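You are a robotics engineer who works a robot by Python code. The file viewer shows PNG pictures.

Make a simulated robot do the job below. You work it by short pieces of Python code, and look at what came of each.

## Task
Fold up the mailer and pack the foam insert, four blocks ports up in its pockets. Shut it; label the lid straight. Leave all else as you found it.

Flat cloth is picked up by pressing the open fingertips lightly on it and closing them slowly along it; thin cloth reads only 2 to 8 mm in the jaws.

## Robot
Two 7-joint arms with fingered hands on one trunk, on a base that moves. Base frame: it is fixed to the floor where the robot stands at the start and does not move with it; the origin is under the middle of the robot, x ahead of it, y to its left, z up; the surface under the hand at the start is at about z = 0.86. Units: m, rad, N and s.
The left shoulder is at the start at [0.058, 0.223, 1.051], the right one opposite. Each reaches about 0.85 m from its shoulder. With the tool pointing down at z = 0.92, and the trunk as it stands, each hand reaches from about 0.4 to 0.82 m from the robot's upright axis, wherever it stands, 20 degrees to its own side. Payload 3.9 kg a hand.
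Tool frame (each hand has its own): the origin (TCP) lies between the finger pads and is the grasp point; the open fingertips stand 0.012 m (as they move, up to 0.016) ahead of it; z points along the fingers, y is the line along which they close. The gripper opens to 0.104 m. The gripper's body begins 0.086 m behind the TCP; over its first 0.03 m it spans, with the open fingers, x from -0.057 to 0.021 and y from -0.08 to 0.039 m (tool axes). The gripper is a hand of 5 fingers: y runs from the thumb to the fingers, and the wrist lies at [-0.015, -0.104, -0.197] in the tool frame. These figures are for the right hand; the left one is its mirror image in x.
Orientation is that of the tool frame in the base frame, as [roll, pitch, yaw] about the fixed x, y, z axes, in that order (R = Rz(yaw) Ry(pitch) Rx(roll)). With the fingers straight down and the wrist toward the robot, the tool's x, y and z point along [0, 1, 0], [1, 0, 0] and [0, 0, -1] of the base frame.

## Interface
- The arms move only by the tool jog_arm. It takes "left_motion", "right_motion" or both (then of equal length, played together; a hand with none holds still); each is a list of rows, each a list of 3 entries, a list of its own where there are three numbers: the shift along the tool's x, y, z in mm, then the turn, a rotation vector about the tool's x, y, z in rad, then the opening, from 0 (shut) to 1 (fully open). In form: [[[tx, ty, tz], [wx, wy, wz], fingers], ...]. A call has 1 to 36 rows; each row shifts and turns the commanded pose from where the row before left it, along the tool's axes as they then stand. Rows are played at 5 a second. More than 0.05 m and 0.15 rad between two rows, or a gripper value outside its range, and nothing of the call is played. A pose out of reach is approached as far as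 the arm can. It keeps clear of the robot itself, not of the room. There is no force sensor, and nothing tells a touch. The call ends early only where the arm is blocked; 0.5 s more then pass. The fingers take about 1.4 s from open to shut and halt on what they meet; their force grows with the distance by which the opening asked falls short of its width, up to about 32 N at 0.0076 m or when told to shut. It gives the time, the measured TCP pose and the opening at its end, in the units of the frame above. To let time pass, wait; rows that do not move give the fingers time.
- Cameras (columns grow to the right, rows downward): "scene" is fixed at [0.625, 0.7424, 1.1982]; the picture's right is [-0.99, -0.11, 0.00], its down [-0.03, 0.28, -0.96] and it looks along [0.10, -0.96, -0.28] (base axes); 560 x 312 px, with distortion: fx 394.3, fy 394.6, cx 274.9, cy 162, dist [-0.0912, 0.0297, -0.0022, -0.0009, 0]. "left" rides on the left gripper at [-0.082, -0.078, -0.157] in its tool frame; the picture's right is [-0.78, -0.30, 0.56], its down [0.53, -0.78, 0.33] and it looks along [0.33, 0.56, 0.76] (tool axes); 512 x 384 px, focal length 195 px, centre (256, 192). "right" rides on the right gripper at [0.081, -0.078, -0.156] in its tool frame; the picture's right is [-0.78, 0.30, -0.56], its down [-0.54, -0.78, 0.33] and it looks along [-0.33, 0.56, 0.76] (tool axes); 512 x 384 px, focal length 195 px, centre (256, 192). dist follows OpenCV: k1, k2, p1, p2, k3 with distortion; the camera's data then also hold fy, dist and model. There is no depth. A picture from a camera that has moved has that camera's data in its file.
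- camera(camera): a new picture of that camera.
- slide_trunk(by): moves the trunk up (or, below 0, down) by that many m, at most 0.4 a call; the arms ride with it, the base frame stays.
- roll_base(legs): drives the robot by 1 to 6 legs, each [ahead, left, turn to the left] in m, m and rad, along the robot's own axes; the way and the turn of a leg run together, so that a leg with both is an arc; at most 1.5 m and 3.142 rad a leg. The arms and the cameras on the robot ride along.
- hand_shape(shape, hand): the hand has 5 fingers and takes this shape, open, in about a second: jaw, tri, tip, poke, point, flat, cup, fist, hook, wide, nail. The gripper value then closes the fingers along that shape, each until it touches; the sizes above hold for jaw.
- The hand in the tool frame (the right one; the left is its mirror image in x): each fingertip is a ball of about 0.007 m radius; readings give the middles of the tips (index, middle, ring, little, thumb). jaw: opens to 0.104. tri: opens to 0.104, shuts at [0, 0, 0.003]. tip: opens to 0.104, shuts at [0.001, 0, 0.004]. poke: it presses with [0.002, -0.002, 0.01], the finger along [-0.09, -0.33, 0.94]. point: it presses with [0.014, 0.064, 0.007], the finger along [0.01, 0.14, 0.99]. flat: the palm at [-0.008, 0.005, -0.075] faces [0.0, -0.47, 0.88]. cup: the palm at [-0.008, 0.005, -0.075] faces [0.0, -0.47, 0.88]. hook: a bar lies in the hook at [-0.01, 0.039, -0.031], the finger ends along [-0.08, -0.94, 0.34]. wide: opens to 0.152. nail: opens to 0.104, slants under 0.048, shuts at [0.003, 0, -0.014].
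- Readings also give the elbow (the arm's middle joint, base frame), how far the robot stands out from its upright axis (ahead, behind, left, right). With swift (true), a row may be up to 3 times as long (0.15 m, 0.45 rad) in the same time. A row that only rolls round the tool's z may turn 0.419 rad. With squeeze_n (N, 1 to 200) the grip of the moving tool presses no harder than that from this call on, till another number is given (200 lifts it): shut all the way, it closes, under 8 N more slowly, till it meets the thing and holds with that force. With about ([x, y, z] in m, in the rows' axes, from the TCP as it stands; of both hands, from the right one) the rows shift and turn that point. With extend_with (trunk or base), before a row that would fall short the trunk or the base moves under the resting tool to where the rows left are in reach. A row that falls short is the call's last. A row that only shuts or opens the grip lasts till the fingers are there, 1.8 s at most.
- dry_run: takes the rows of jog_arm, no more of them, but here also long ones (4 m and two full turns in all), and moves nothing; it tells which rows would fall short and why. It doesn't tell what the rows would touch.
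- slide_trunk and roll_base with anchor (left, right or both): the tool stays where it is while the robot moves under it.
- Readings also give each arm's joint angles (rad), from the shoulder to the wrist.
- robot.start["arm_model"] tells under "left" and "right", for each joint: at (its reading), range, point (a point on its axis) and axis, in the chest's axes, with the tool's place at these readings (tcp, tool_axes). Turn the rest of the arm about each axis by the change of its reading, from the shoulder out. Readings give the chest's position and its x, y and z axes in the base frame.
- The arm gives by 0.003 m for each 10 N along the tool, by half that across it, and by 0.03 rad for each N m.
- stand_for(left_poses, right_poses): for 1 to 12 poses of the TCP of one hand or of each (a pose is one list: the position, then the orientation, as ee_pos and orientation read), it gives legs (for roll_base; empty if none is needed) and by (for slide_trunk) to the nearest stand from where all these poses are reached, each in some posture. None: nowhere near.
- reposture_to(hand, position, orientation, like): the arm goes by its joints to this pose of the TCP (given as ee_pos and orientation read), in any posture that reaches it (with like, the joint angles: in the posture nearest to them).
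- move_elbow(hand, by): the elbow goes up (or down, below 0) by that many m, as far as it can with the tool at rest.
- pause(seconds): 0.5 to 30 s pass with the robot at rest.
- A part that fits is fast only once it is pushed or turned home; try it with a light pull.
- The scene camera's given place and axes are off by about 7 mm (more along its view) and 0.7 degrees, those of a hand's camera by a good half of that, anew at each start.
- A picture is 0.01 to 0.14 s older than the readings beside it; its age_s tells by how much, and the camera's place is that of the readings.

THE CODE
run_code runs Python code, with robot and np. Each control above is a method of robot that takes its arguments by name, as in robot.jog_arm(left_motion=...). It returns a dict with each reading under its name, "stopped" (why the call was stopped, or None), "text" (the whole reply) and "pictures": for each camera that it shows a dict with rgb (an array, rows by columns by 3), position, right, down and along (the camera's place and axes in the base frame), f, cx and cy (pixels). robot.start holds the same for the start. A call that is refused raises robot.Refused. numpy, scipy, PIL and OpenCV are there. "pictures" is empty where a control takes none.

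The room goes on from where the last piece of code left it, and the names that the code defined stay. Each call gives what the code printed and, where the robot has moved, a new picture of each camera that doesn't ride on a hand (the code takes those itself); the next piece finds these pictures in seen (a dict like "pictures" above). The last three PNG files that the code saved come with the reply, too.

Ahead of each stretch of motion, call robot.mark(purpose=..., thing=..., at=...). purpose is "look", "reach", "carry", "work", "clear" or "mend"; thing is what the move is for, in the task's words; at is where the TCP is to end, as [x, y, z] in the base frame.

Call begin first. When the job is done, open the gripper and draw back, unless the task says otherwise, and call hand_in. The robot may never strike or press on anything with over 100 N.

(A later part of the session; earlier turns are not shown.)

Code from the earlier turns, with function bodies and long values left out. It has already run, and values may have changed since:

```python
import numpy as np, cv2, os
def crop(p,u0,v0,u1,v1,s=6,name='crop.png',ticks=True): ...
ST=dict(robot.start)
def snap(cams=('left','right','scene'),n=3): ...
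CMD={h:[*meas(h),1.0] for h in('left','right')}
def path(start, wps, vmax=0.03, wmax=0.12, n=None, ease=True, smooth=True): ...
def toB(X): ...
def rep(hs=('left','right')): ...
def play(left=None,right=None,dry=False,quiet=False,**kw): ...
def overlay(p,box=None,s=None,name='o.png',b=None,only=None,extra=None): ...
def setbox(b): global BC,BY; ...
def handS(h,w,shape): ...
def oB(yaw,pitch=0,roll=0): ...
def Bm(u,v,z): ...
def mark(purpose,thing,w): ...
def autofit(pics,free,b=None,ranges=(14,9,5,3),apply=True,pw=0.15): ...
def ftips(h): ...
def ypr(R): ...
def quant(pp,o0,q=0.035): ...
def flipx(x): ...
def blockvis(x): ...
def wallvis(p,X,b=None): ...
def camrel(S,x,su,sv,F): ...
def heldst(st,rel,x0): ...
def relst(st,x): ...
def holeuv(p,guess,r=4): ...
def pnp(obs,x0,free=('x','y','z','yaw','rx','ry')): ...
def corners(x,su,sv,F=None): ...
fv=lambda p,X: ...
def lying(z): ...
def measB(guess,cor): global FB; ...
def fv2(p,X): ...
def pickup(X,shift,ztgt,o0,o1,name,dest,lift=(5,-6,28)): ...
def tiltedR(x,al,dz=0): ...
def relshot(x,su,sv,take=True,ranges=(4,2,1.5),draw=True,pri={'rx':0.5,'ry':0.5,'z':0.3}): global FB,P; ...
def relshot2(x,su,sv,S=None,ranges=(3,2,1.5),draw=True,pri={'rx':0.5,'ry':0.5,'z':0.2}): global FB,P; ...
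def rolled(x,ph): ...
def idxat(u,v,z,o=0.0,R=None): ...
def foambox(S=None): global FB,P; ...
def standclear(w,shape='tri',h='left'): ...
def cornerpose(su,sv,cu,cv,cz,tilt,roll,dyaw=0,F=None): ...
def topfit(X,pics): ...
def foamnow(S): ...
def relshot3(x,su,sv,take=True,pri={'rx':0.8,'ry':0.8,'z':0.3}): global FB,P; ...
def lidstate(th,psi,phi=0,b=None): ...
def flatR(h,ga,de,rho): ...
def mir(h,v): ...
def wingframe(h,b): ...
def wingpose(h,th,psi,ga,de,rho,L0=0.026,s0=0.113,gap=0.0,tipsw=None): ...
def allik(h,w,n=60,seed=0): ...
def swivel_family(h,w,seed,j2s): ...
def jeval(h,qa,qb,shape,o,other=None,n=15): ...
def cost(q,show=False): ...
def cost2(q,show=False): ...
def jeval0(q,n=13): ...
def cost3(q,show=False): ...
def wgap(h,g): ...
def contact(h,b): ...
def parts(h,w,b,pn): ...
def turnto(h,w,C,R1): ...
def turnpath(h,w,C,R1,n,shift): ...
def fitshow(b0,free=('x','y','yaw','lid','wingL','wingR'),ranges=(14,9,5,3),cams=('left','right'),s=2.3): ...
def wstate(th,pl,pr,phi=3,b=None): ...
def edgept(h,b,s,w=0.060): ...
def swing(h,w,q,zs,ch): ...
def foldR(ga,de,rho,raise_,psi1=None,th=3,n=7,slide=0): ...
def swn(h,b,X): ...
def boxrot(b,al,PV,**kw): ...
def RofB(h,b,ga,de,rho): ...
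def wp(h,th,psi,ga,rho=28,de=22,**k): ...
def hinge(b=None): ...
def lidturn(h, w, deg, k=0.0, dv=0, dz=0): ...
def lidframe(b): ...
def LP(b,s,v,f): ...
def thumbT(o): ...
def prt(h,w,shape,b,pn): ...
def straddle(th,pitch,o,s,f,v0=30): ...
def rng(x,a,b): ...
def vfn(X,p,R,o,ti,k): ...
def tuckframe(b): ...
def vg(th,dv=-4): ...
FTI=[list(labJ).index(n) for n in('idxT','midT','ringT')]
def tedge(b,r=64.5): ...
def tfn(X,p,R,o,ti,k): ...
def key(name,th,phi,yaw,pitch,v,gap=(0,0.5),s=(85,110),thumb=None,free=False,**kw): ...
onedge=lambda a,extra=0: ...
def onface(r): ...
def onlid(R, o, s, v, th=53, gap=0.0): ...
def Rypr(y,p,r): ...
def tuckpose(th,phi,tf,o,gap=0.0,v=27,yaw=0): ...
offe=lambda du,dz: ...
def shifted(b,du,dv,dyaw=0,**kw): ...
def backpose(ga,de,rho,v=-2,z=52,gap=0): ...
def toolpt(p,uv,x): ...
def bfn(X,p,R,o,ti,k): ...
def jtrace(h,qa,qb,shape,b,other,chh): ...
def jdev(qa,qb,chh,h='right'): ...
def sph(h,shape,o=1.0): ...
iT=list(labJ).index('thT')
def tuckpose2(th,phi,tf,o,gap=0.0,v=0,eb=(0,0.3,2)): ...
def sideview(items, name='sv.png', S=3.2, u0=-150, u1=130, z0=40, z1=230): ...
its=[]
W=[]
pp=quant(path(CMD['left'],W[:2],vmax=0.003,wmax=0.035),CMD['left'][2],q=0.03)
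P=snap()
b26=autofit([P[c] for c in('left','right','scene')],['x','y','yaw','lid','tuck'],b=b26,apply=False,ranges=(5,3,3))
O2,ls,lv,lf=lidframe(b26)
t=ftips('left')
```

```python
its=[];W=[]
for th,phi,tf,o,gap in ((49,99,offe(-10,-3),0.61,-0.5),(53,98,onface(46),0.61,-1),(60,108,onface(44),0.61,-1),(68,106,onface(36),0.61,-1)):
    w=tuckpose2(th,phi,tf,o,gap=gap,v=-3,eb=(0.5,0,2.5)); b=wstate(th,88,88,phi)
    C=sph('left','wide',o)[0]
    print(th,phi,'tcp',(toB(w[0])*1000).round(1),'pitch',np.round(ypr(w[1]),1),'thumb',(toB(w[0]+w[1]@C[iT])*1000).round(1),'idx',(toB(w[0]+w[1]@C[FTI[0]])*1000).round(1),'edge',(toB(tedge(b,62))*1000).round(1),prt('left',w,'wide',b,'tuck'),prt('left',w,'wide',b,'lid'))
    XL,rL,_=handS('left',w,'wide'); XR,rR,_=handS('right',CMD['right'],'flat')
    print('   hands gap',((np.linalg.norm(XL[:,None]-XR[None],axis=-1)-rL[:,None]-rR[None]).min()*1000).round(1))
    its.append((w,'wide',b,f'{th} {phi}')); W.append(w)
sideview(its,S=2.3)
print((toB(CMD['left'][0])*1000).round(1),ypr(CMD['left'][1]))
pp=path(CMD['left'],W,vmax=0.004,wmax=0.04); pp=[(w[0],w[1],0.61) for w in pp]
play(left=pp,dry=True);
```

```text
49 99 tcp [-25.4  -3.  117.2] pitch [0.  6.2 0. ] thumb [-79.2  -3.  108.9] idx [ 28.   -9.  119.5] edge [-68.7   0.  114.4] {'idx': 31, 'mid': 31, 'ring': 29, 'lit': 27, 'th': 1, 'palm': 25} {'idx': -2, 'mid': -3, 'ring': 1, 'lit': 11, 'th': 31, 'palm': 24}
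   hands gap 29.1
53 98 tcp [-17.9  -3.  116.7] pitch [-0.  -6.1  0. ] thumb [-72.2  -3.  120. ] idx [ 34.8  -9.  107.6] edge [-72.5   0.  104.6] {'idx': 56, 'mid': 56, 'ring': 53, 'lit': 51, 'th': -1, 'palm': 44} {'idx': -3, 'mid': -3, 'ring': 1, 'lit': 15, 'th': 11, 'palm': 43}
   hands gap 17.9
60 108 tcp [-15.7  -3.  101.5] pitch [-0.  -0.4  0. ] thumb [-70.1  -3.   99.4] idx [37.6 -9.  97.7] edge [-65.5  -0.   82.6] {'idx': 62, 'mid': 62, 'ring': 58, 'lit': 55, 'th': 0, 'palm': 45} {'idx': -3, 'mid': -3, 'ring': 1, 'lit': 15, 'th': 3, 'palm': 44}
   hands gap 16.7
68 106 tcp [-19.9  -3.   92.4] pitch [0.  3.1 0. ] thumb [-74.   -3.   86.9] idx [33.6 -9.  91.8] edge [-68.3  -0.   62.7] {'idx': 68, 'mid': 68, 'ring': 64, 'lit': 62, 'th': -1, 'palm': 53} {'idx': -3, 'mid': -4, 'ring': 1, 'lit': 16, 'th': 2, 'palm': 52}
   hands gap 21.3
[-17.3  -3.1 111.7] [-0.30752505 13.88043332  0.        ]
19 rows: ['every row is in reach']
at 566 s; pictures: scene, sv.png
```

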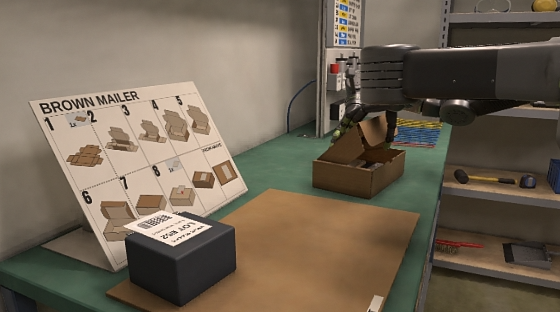

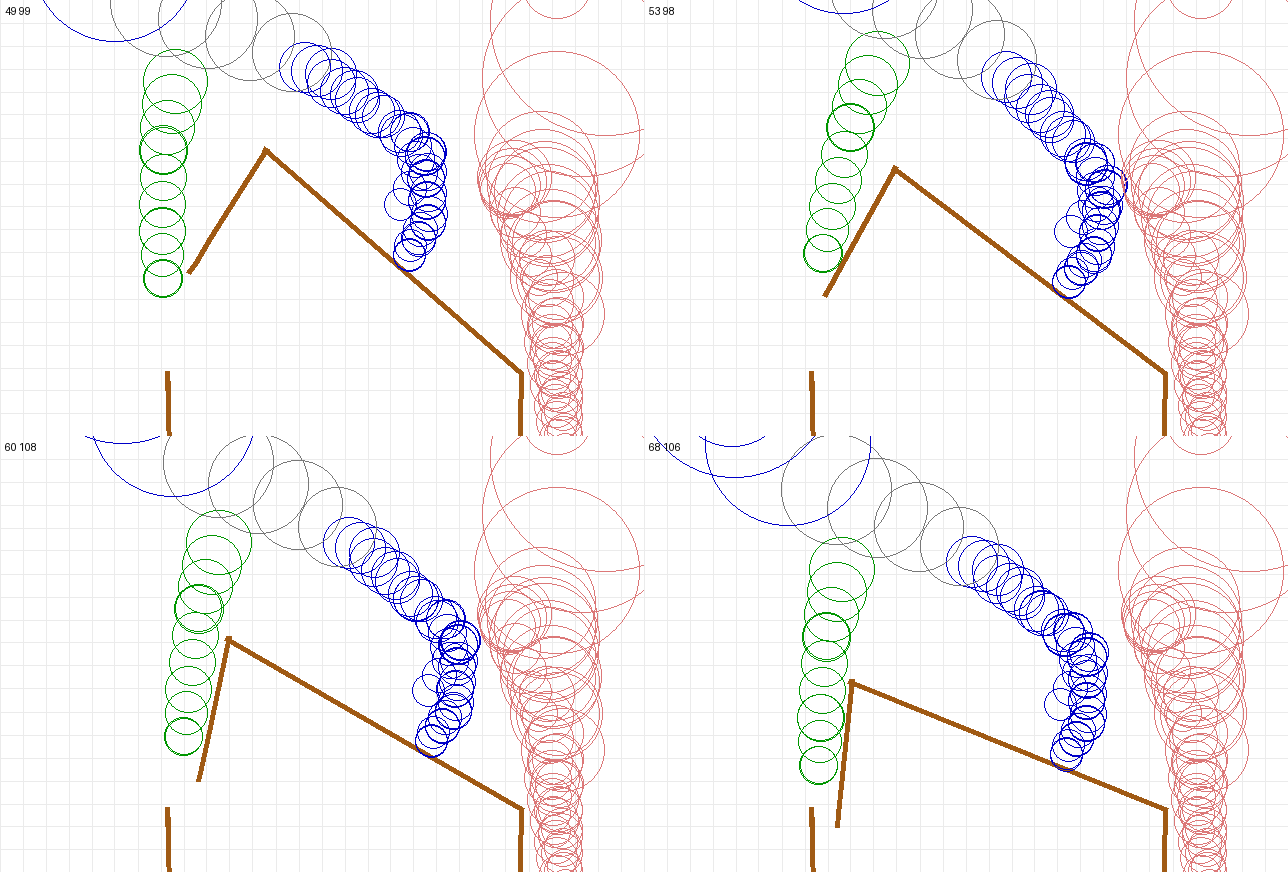

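```python
mark('work','mailer lid tuck',W[0])
pp=path(CMD['left'],W[:1],vmax=0.003,wmax=0.035); pp=[(w[0],w[1],0.6) for w in pp]
print(len(pp)); play(left=pp); rep(['right']); print(np.array(ST['left_fingertips'])*1000)
P=snap()
b27=fitshow(wstate(49,88,88,100),free=('x','y','yaw','lid','tuck'),ranges=(9,5,3),cams=('left','right','scene'))
overlay(P['scene'],box=(290,90,430,210),b=b27,name='s.png',only=['lid','tuck','front']);print('edge',(toB(tedge(b27,62))*1000).round(1))
```

```text
6
left tcpB [-23.4  -2.6 117.9] err [2.  0.4 0.7] rot [-0.3 -0.2  0.1] open 0.0949 | idx [ 32.3  -8.3 120.7] thumb [-77.1  -1.  108.5] | tool [-0.0058, 0.0556, 0.0035] [0.0017, -0.0545, 0.0032] elb [0.5148, 0.0741, 1.1611]
right tcpB [ 16.4 -50.4  86.7] err [ 0.1  0.4 -1.2] rot [-0.3  0.4  0.3] open 0.0 | idx [91.9  7.5 56.8] thumb [ 83.8  -5.7 107.7] | tool [0.0119, 0.0958, -0.025] [0.0401, 0.0564, -0.0469] elb [0.2313, -0.3982, 1.0559]
[[ -5.8  55.6   3.5]
 [ 11.6  57.7   3.6]
 [ 27.   58.3   0.5]
 [ 42.3  49.8 -15.2]
 [  1.7 -54.5   3.2]]
{'x': 0.508, 'y': -0.288, 'yaw': -30.0, 'lid': 47.0, 'tuck': 93.1} n 292 med 0.38 centre n,e [ 0.5748 -0.1029]
box shift u,v [ 0.1 -0.2] theta 45.7
edge [-70.5   0.2 126.8]
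at 568 s; pictures: scene, r.png, l.png, s.png
```

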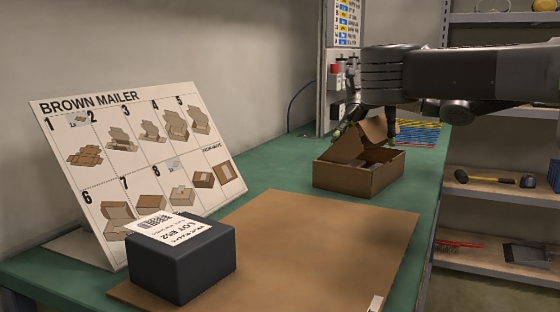

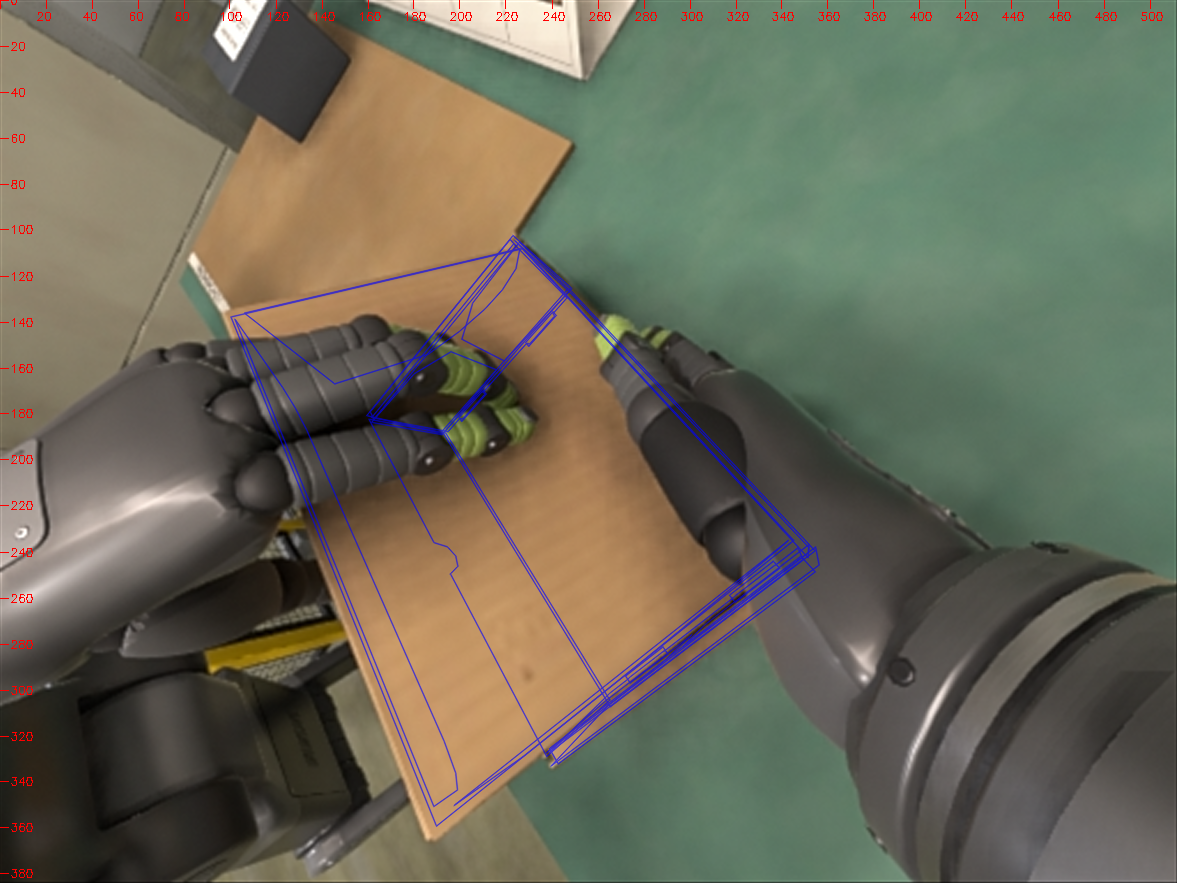

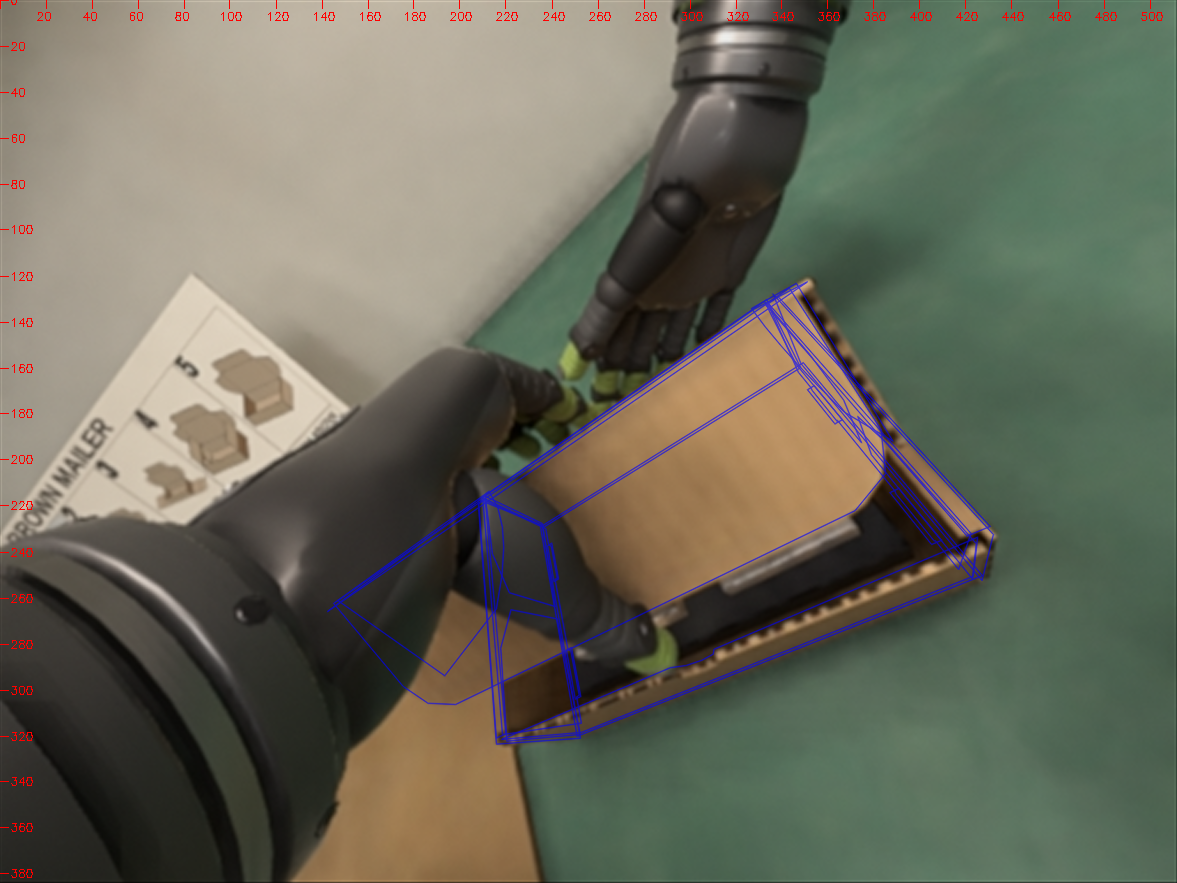

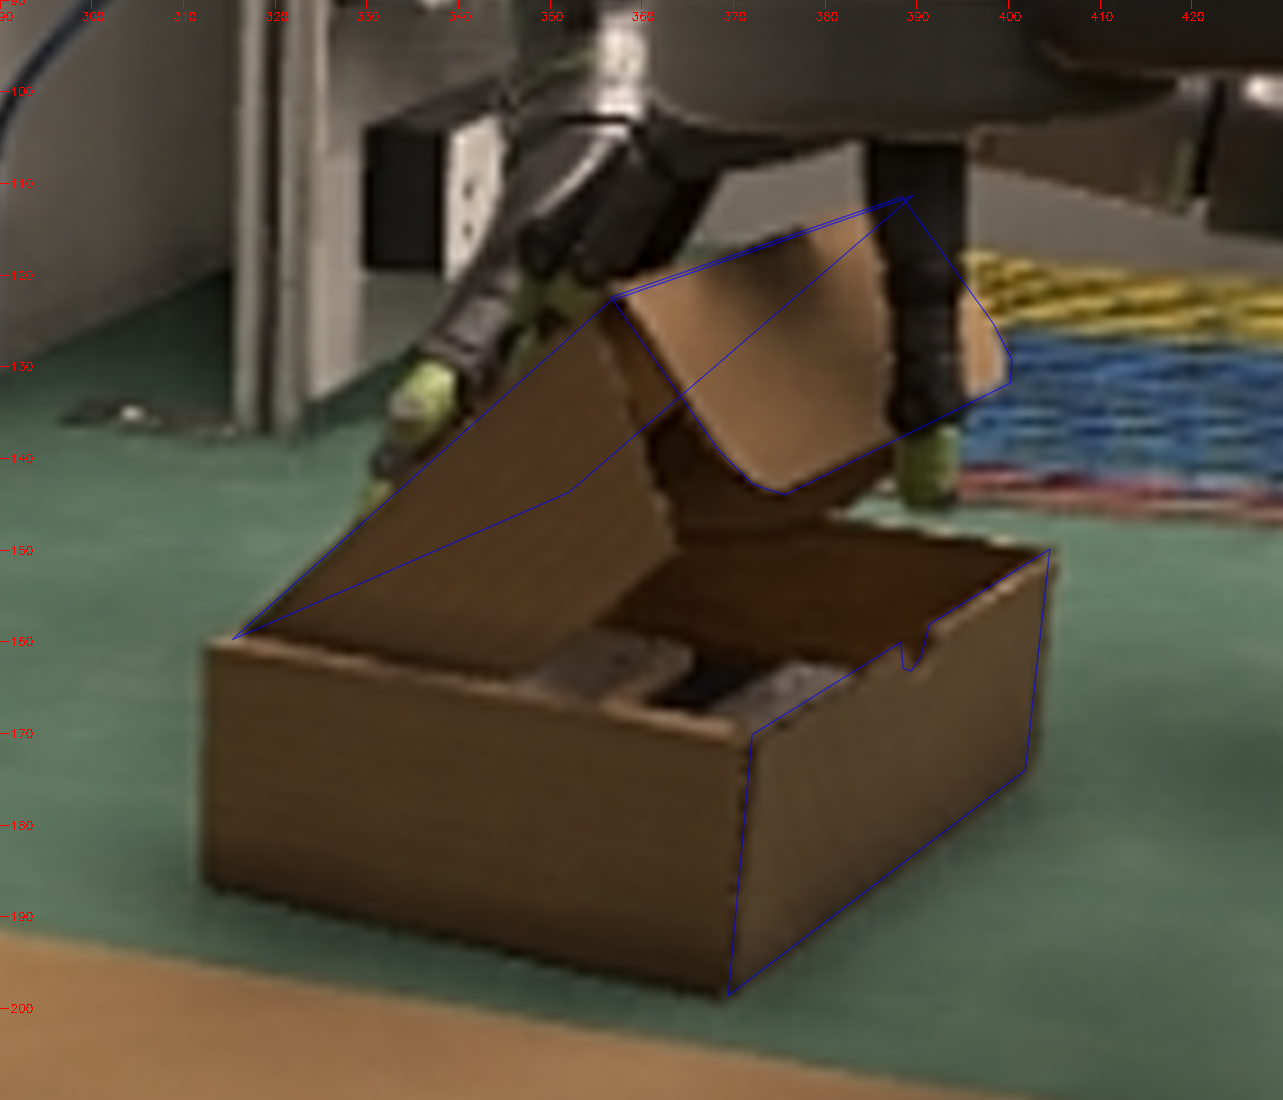

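```python
w=tuckpose2(53,93,onface(47),0.6,gap=-3.5,v=-3,eb=(1,0,1.5)); C=sph('left','wide',0.6)[0]
print('tcp',(toB(w[0])*1000).round(1),'pitch',np.round(ypr(w[1]),1),'thumb',(toB(w[0]+w[1]@C[iT])*1000).round(1),'idx',(toB(w[0]+w[1]@C[FTI[0]])*1000).round(1))
pp=path(CMD['left'],[w],vmax=0.003,wmax=0.04)
r=play(left=pp,dry=True)
if 'every row' in r['text']:
    mark('work','mailer lid tuck',w)
    play(left=pp); rep(['right']); print(np.array(ST['left_fingertips'])*1000)
    P=snap()
    b28=fitshow(wstate(52,88,88,93),free=('x','y','yaw','lid','tuck'),ranges=(9,5,3),cams=('left','right','scene'))
    overlay(P['scene'],box=(290,90,430,210),b=b28,name='s.png',only=['lid','tuck','front']);print('edge',(toB(tedge(b28,62))*1000).round(1))
```

```text
tcp [-22.7  -3.  119.1] pitch [ 0.  -6.8  0. ] thumb [-76.3  -3.  122.9] idx [ 29.1  -9.  109.4]
8 rows: ['every row is in reach']
left tcpB [-22.1  -4.7 121. ] err [ 0.6 -1.7  1.9] rot [-0.3 -0.4  0.1] open 0.0895 | idx [ 27.1 -10.6 111.5] thumb [-73.3  -4.2 123.3] | tool [-0.0059, 0.05, 0.004] [0.0006, -0.0511, 0.0034] elb [0.5116, 0.062, 1.1749]
right tcpB [ 16.3 -50.6  86.9] err [-0.   0.2 -1. ] rot [-0.2  0.3  0.2] open 0.0 | idx [91.9  7.3 57.2] thumb [ 83.7  -5.9 108. ] | tool [0.0119, 0.0958, -0.025] [0.0401, 0.0564, -0.0469] elb [0.2301, -0.4016, 1.0541]
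[[ -5.9  50.    4. ]
 [ 11.1  53.7   4.2]
 [ 27.3  51.1   0.4]
 [ 43.2  49.  -14.9]
 [  0.6 -51.1   3.4]]
{'x': 0.5073, 'y': -0.2871, 'yaw': -29.4, 'lid': 55.9, 'tuck': 91.1} n 284 med 0.46 centre n,e [ 0.5739 -0.1023]
box shift u,v [-0.9  0.3] theta 54.6
edge [-8.070e+01 -1.000e-01  1.042e+02]
at 570 s; pictures: scene, r.png, l.png, s.png
```

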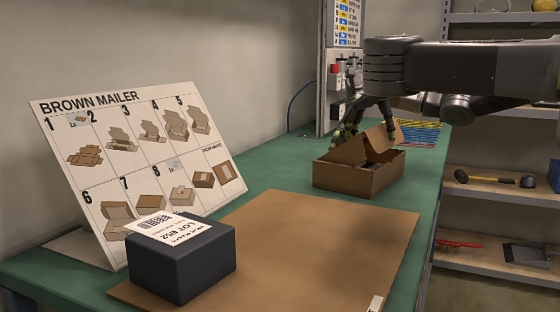

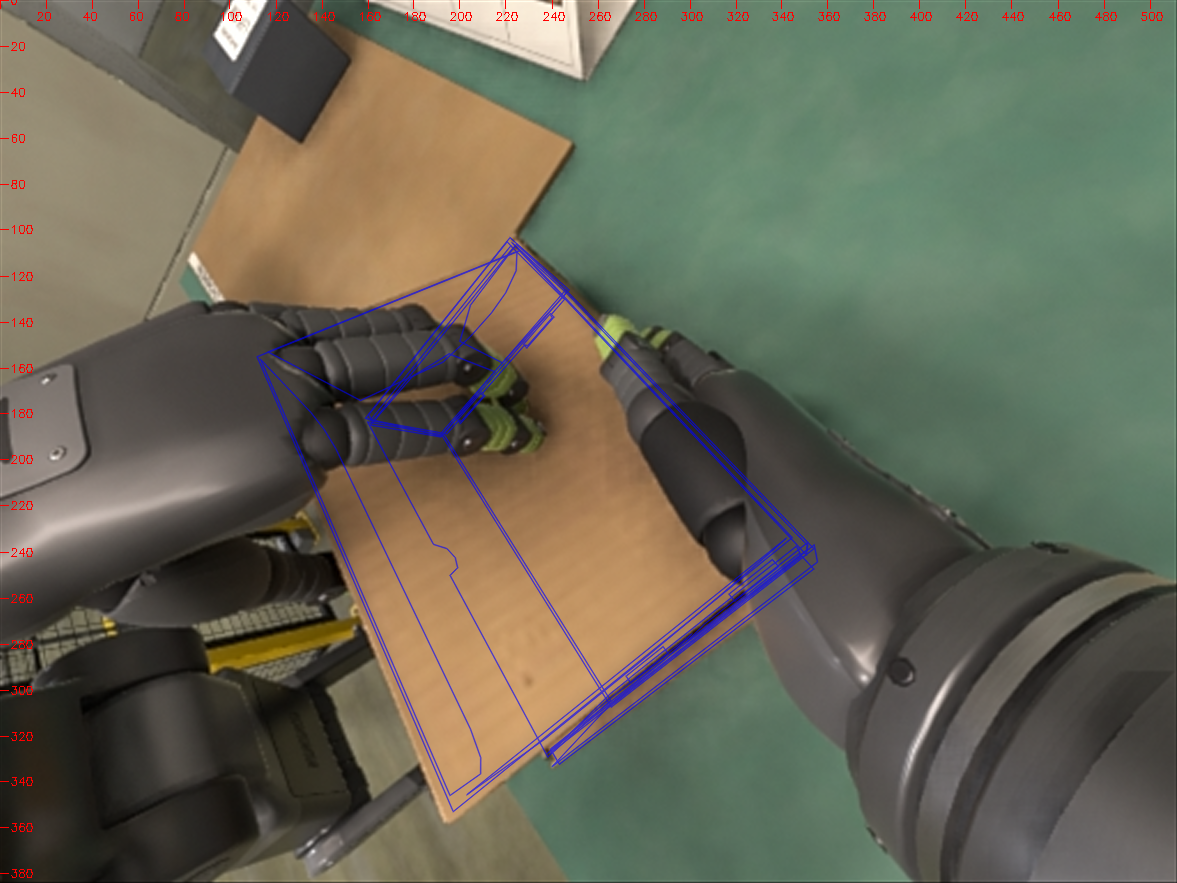

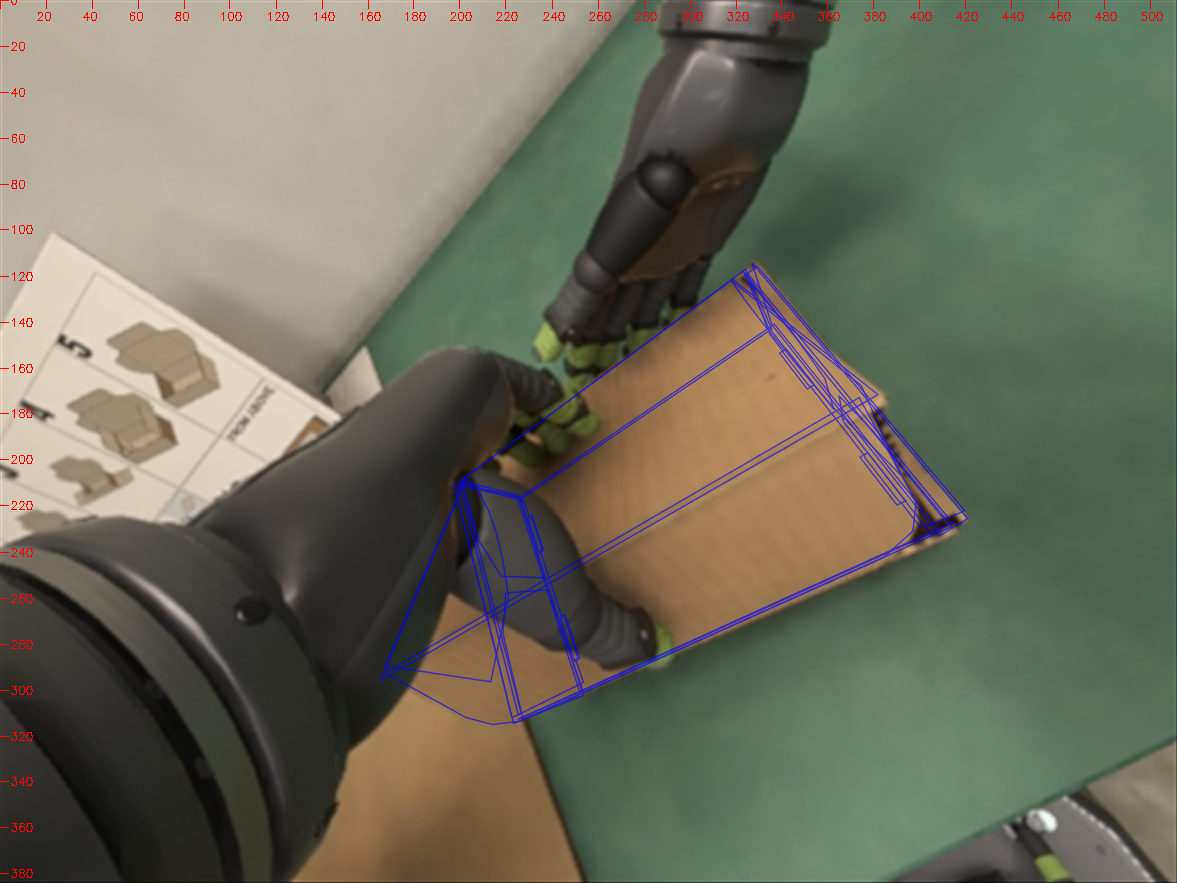

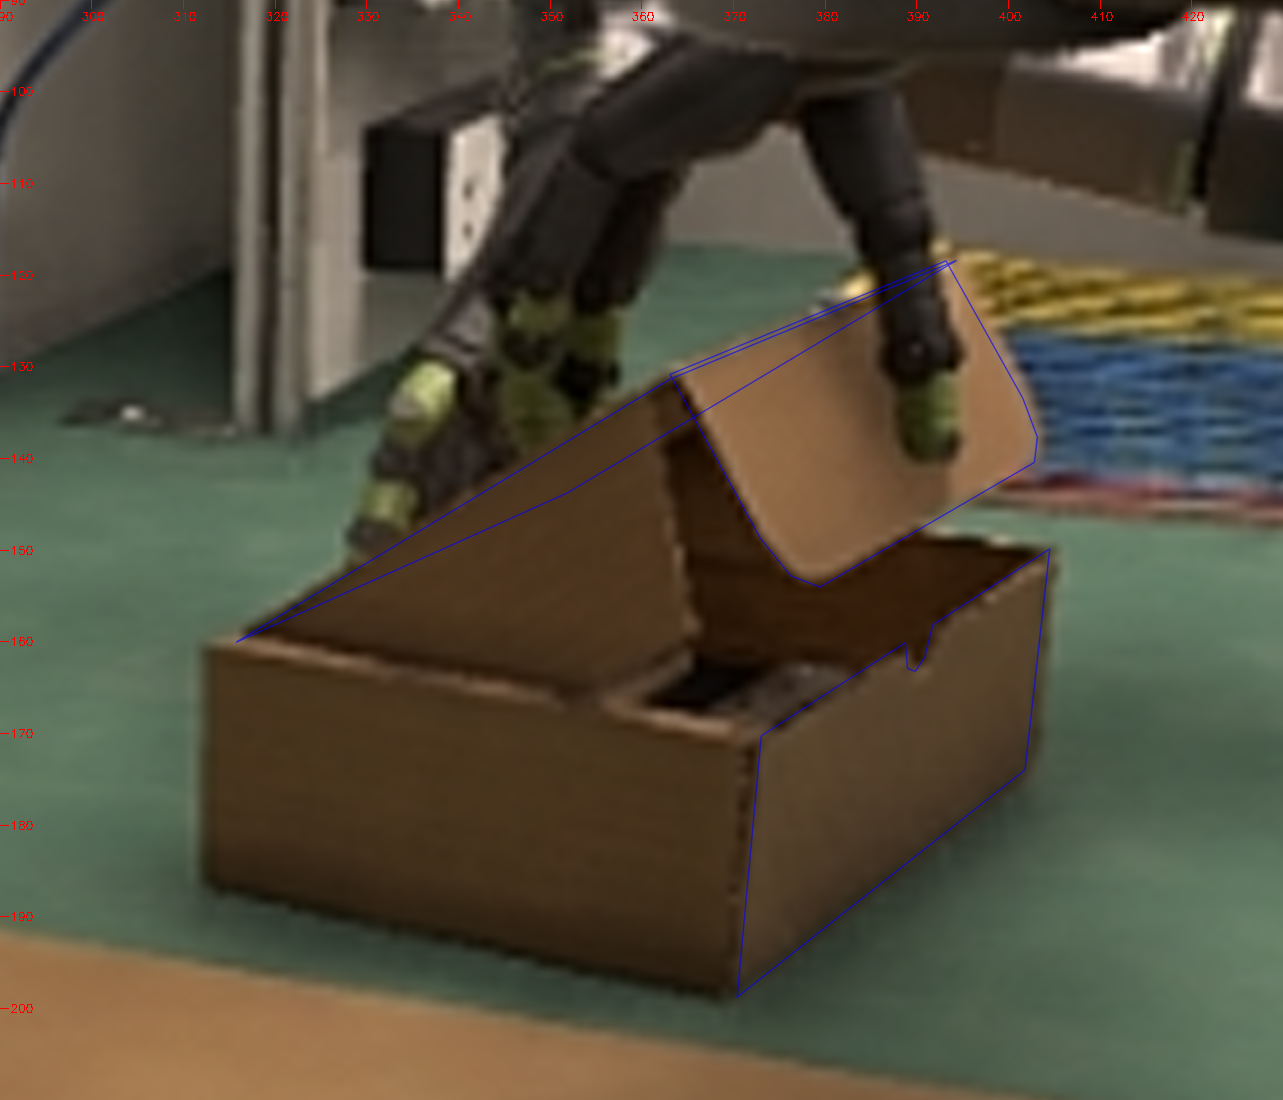

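```python
def onface2(r,off=6):
    def f(b): C0,et,ev,en_=tuckframe(b); return C0+et*r/1000-en_*off/1000
    return f
setbox(b28); W=[]
for th,phi,r_ in ((56,100,42),(59,108,42)):
    w=tuckpose2(th,phi,onface2(r_,7.5),0.6,gap=-2.5,v=-3,eb=(0.5,0,1.8)); W.append(w)
    print('tcp',(toB(w[0])*1000).round(1),'pitch',np.round(ypr(w[1]),1),'thumb',(toB(w[0]+w[1]@C[iT])*1000).round(1),'idx',(toB(w[0]+w[1]@C[FTI[0]])*1000).round(1))
pp=path(CMD['left'],W,vmax=0.003,wmax=0.04)
r=play(left=pp,dry=True)
if 'every row' in r['text']:
    mark('work','mailer lid tuck',w)
    play(left=pp); rep(['right']); print(np.array(ST['left_fingertips'])*1000)
    P=snap()
    b29=fitshow(wstate(59,88,88,105),free=('x','y','yaw','lid','tuck'),ranges=(9,5,3),cams=('left','right','scene'))
    overlay(P['scene'],box=(290,90,430,210),b=b29,name='s.png',only=['lid','tuck','front']);print('edge',(toB(tedge(b29,62))*1000).round(1))
```

```text
tcp [-16.7  -3.  111.5] pitch [-0.  -6.1  0. ] thumb [-70.3  -3.  114.7] idx [ 35.2  -9.  102.5]
tcp [-13.7  -3.  103.6] pitch [-0.  -3.3  0. ] thumb [-67.3  -3.  104.2] idx [38.6 -9.  97.1]
8 rows: ['every row is in reach']
left tcpB [-13.7  -3.5 106.7] err [-0.  -0.5  3.1] rot [-0.1 -0.1 -0.2] open 0.0899 | idx [ 36.   -9.5 100. ] thumb [-70.3  -1.9 108.2] | tool [-0.0059, 0.05, 0.004] [0.0014, -0.0566, 0.0016] elb [0.5089, 0.0659, 1.1651]
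right tcpB [ 16.6 -51.   87. ] err [-0.4  0.1 -0.9] rot [-0.2  0.3  0.2] open 0.0 | idx [92.4  6.5 57.3] thumb [ 84.2  -6.7 108.1] | tool [0.0119, 0.0958, -0.025] [0.0401, 0.0564, -0.0469] elb [0.2274, -0.4011, 1.0554]
[[ -5.9  50.    4. ]
 [ 11.9  53.5   4.3]
 [ 27.3  47.9  -0.1]
 [ 43.2  49.  -14.9]
 [  1.4 -56.6   1.6]]
{'x': 0.5084, 'y': -0.2887, 'yaw': -29.5, 'lid': 61.2, 'tuck': 98.5} n 307 med 0.45 centre n,e [ 0.5754 -0.1034]
box shift u,v [ 1.7 -0.9] theta 59.9
edge [-73.6  -0.7  86.1]
at 572 s; pictures: scene, r.png, l.png, s.png
```

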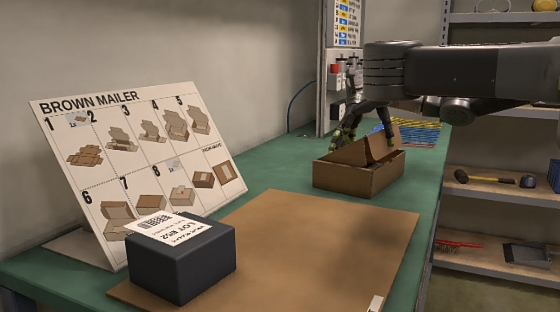

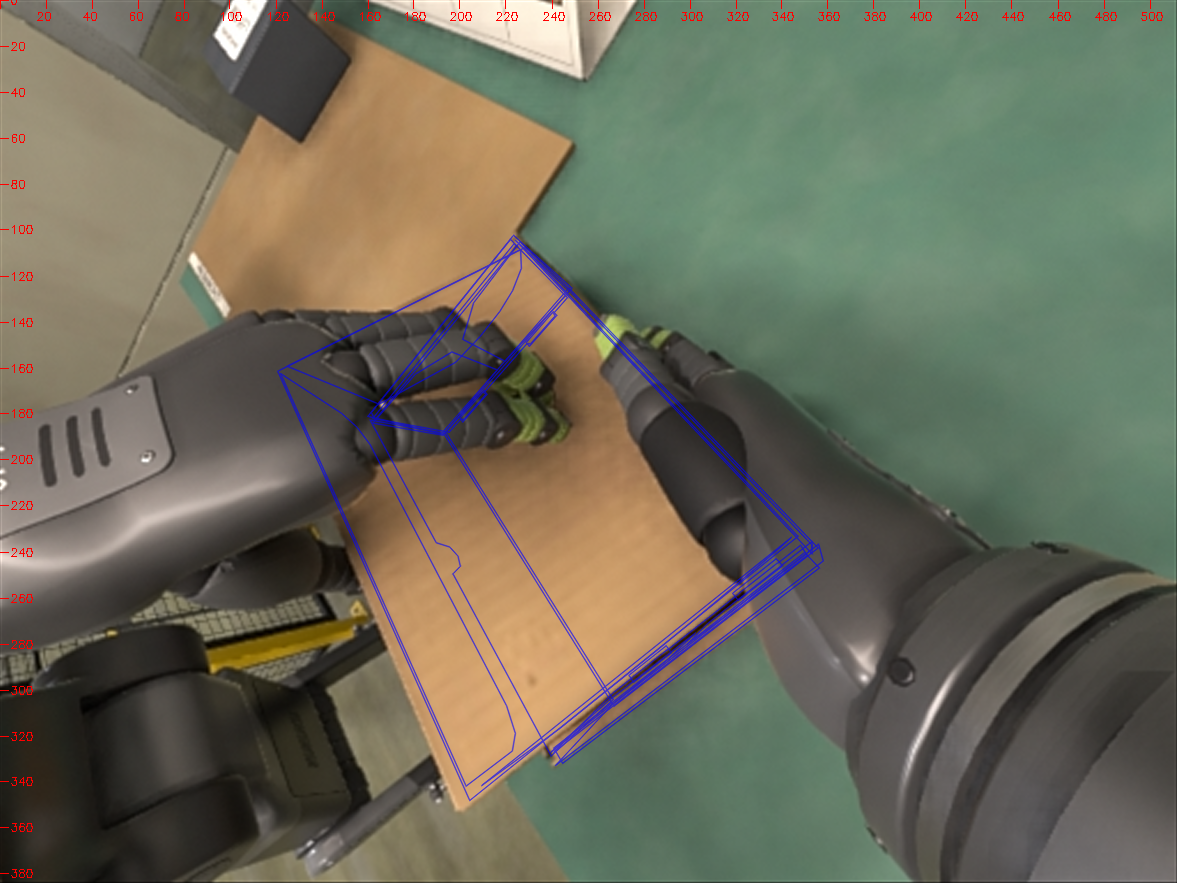

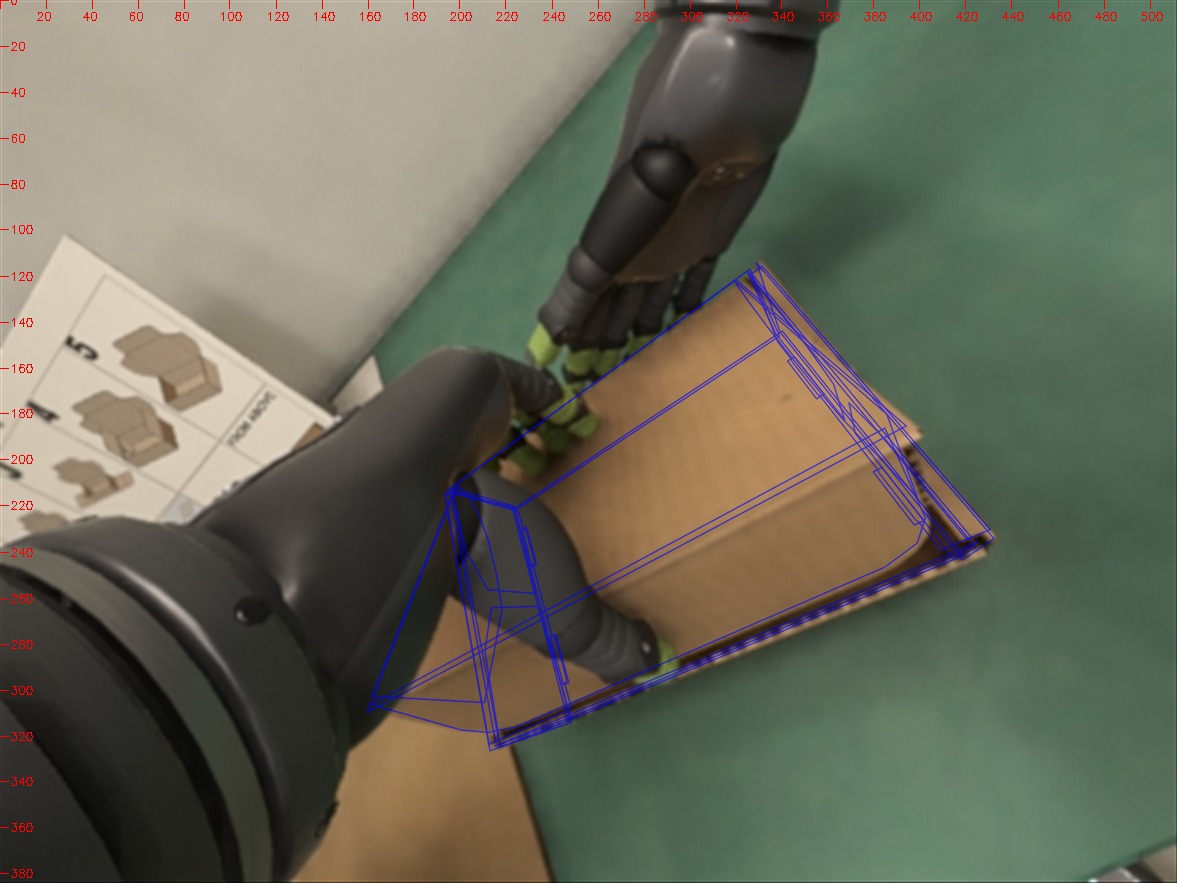

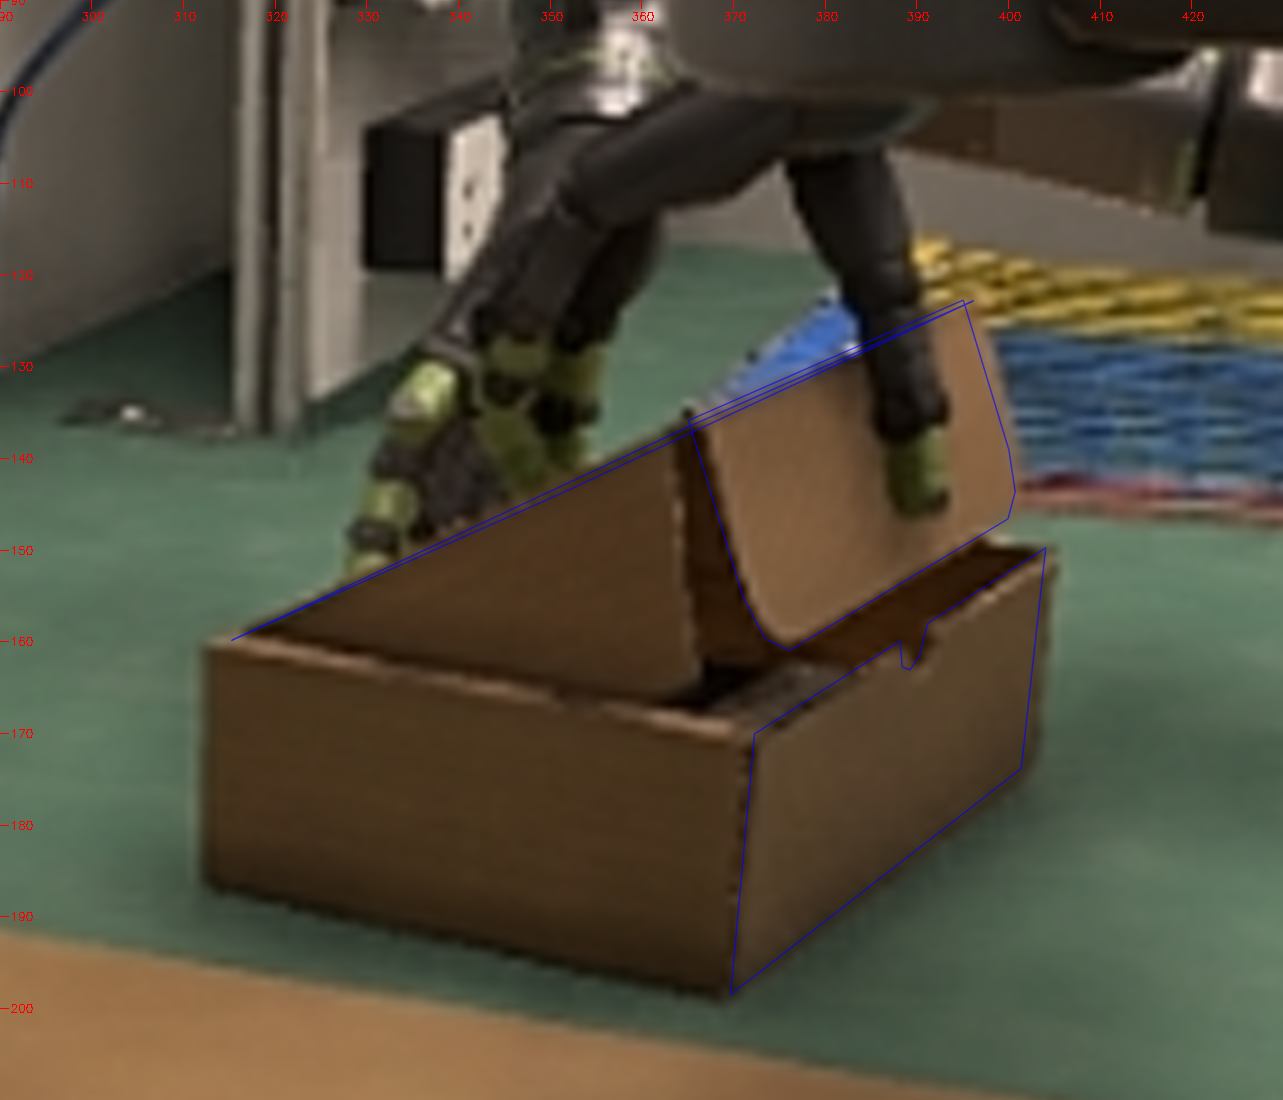

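```python
def ballpose(u,z,pt,o=0.6,v=-3):
    C=sph('left','wide',o)[0]; R=oB(0,pt); return (Bm(u,v,z)-R@C[iT],R,o)
wA=ballpose(-65.5,89,4.5)
print('tcp',(toB(wA[0])*1000).round(1),'idx',(toB(wA[0]+wA[1]@C[FTI[0]])*1000).round(1))
pp=path(CMD['left'],[wA],vmax=0.003,wmax=0.04)
r=play(left=pp,dry=True)
if 'every row' in r['text']:
    mark('work','mailer lid tuck',wA)
    play(left=pp); rep(['right']); print(np.array(ST['left_fingertips'])*1000)
    P=snap()
    b30=fitshow(wstate(63,88,88,103,b=b29),free=('x','y','yaw','lid','tuck'),ranges=(7,5,3),cams=('left','right','scene'))
    overlay(P['scene'],box=(290,90,430,210),b=b30,name='s.png',only=['lid','tuck','front']);print('edge',(toB(tedge(b30,62))*1000).round(1))
    crop(P['left'],170,150,460,360,4.4,'lc.png')
```

```text
tcp [-12.3  -3.   95.7] idx [40.5 -9.  96.3]
5 rows: ['every row is in reach']
left tcpB [-13.8  -4.4  97.6] err [-1.5 -1.4  1.9] rot [ 0.3  0.4 -0.1] open 0.0894 | idx [ 38.7 -10.1  96.7] thumb [-69.8  -3.   91.4] | tool [-0.0056, 0.0523, 0.0046] [0.0013, -0.0563, 0.0022] elb [0.5114, 0.0679, 1.1613]
right tcpB [ 16.9 -51.1  86.9] err [-0.   0.1 -1. ] rot [-0.2  0.3  0.2] open 0.0 | idx [92.8  6.4 57.2] thumb [ 84.6  -6.7 108. ] | tool [0.0119, 0.0958, -0.025] [0.0401, 0.0564, -0.0469] elb [0.2274, -0.4011, 1.0554]
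[[ -5.6  52.3   4.6]
 [ 11.9  53.5   4.3]
 [ 27.3  47.9  -0.1]
 [ 43.2  49.  -14.9]
 [  1.3 -56.3   2.2]]
{'x': 0.5114, 'y': -0.2892, 'yaw': -29.9, 'lid': 65.8, 'tuck': 99.7} n 299 med 0.44 centre n,e [ 0.5785 -0.1029]
box shift u,v [4.6 0.2] theta 64.5
edge [-70.3   0.8  73.2]
at 574 s; pictures: scene, l.png, s.png, lc.png
```

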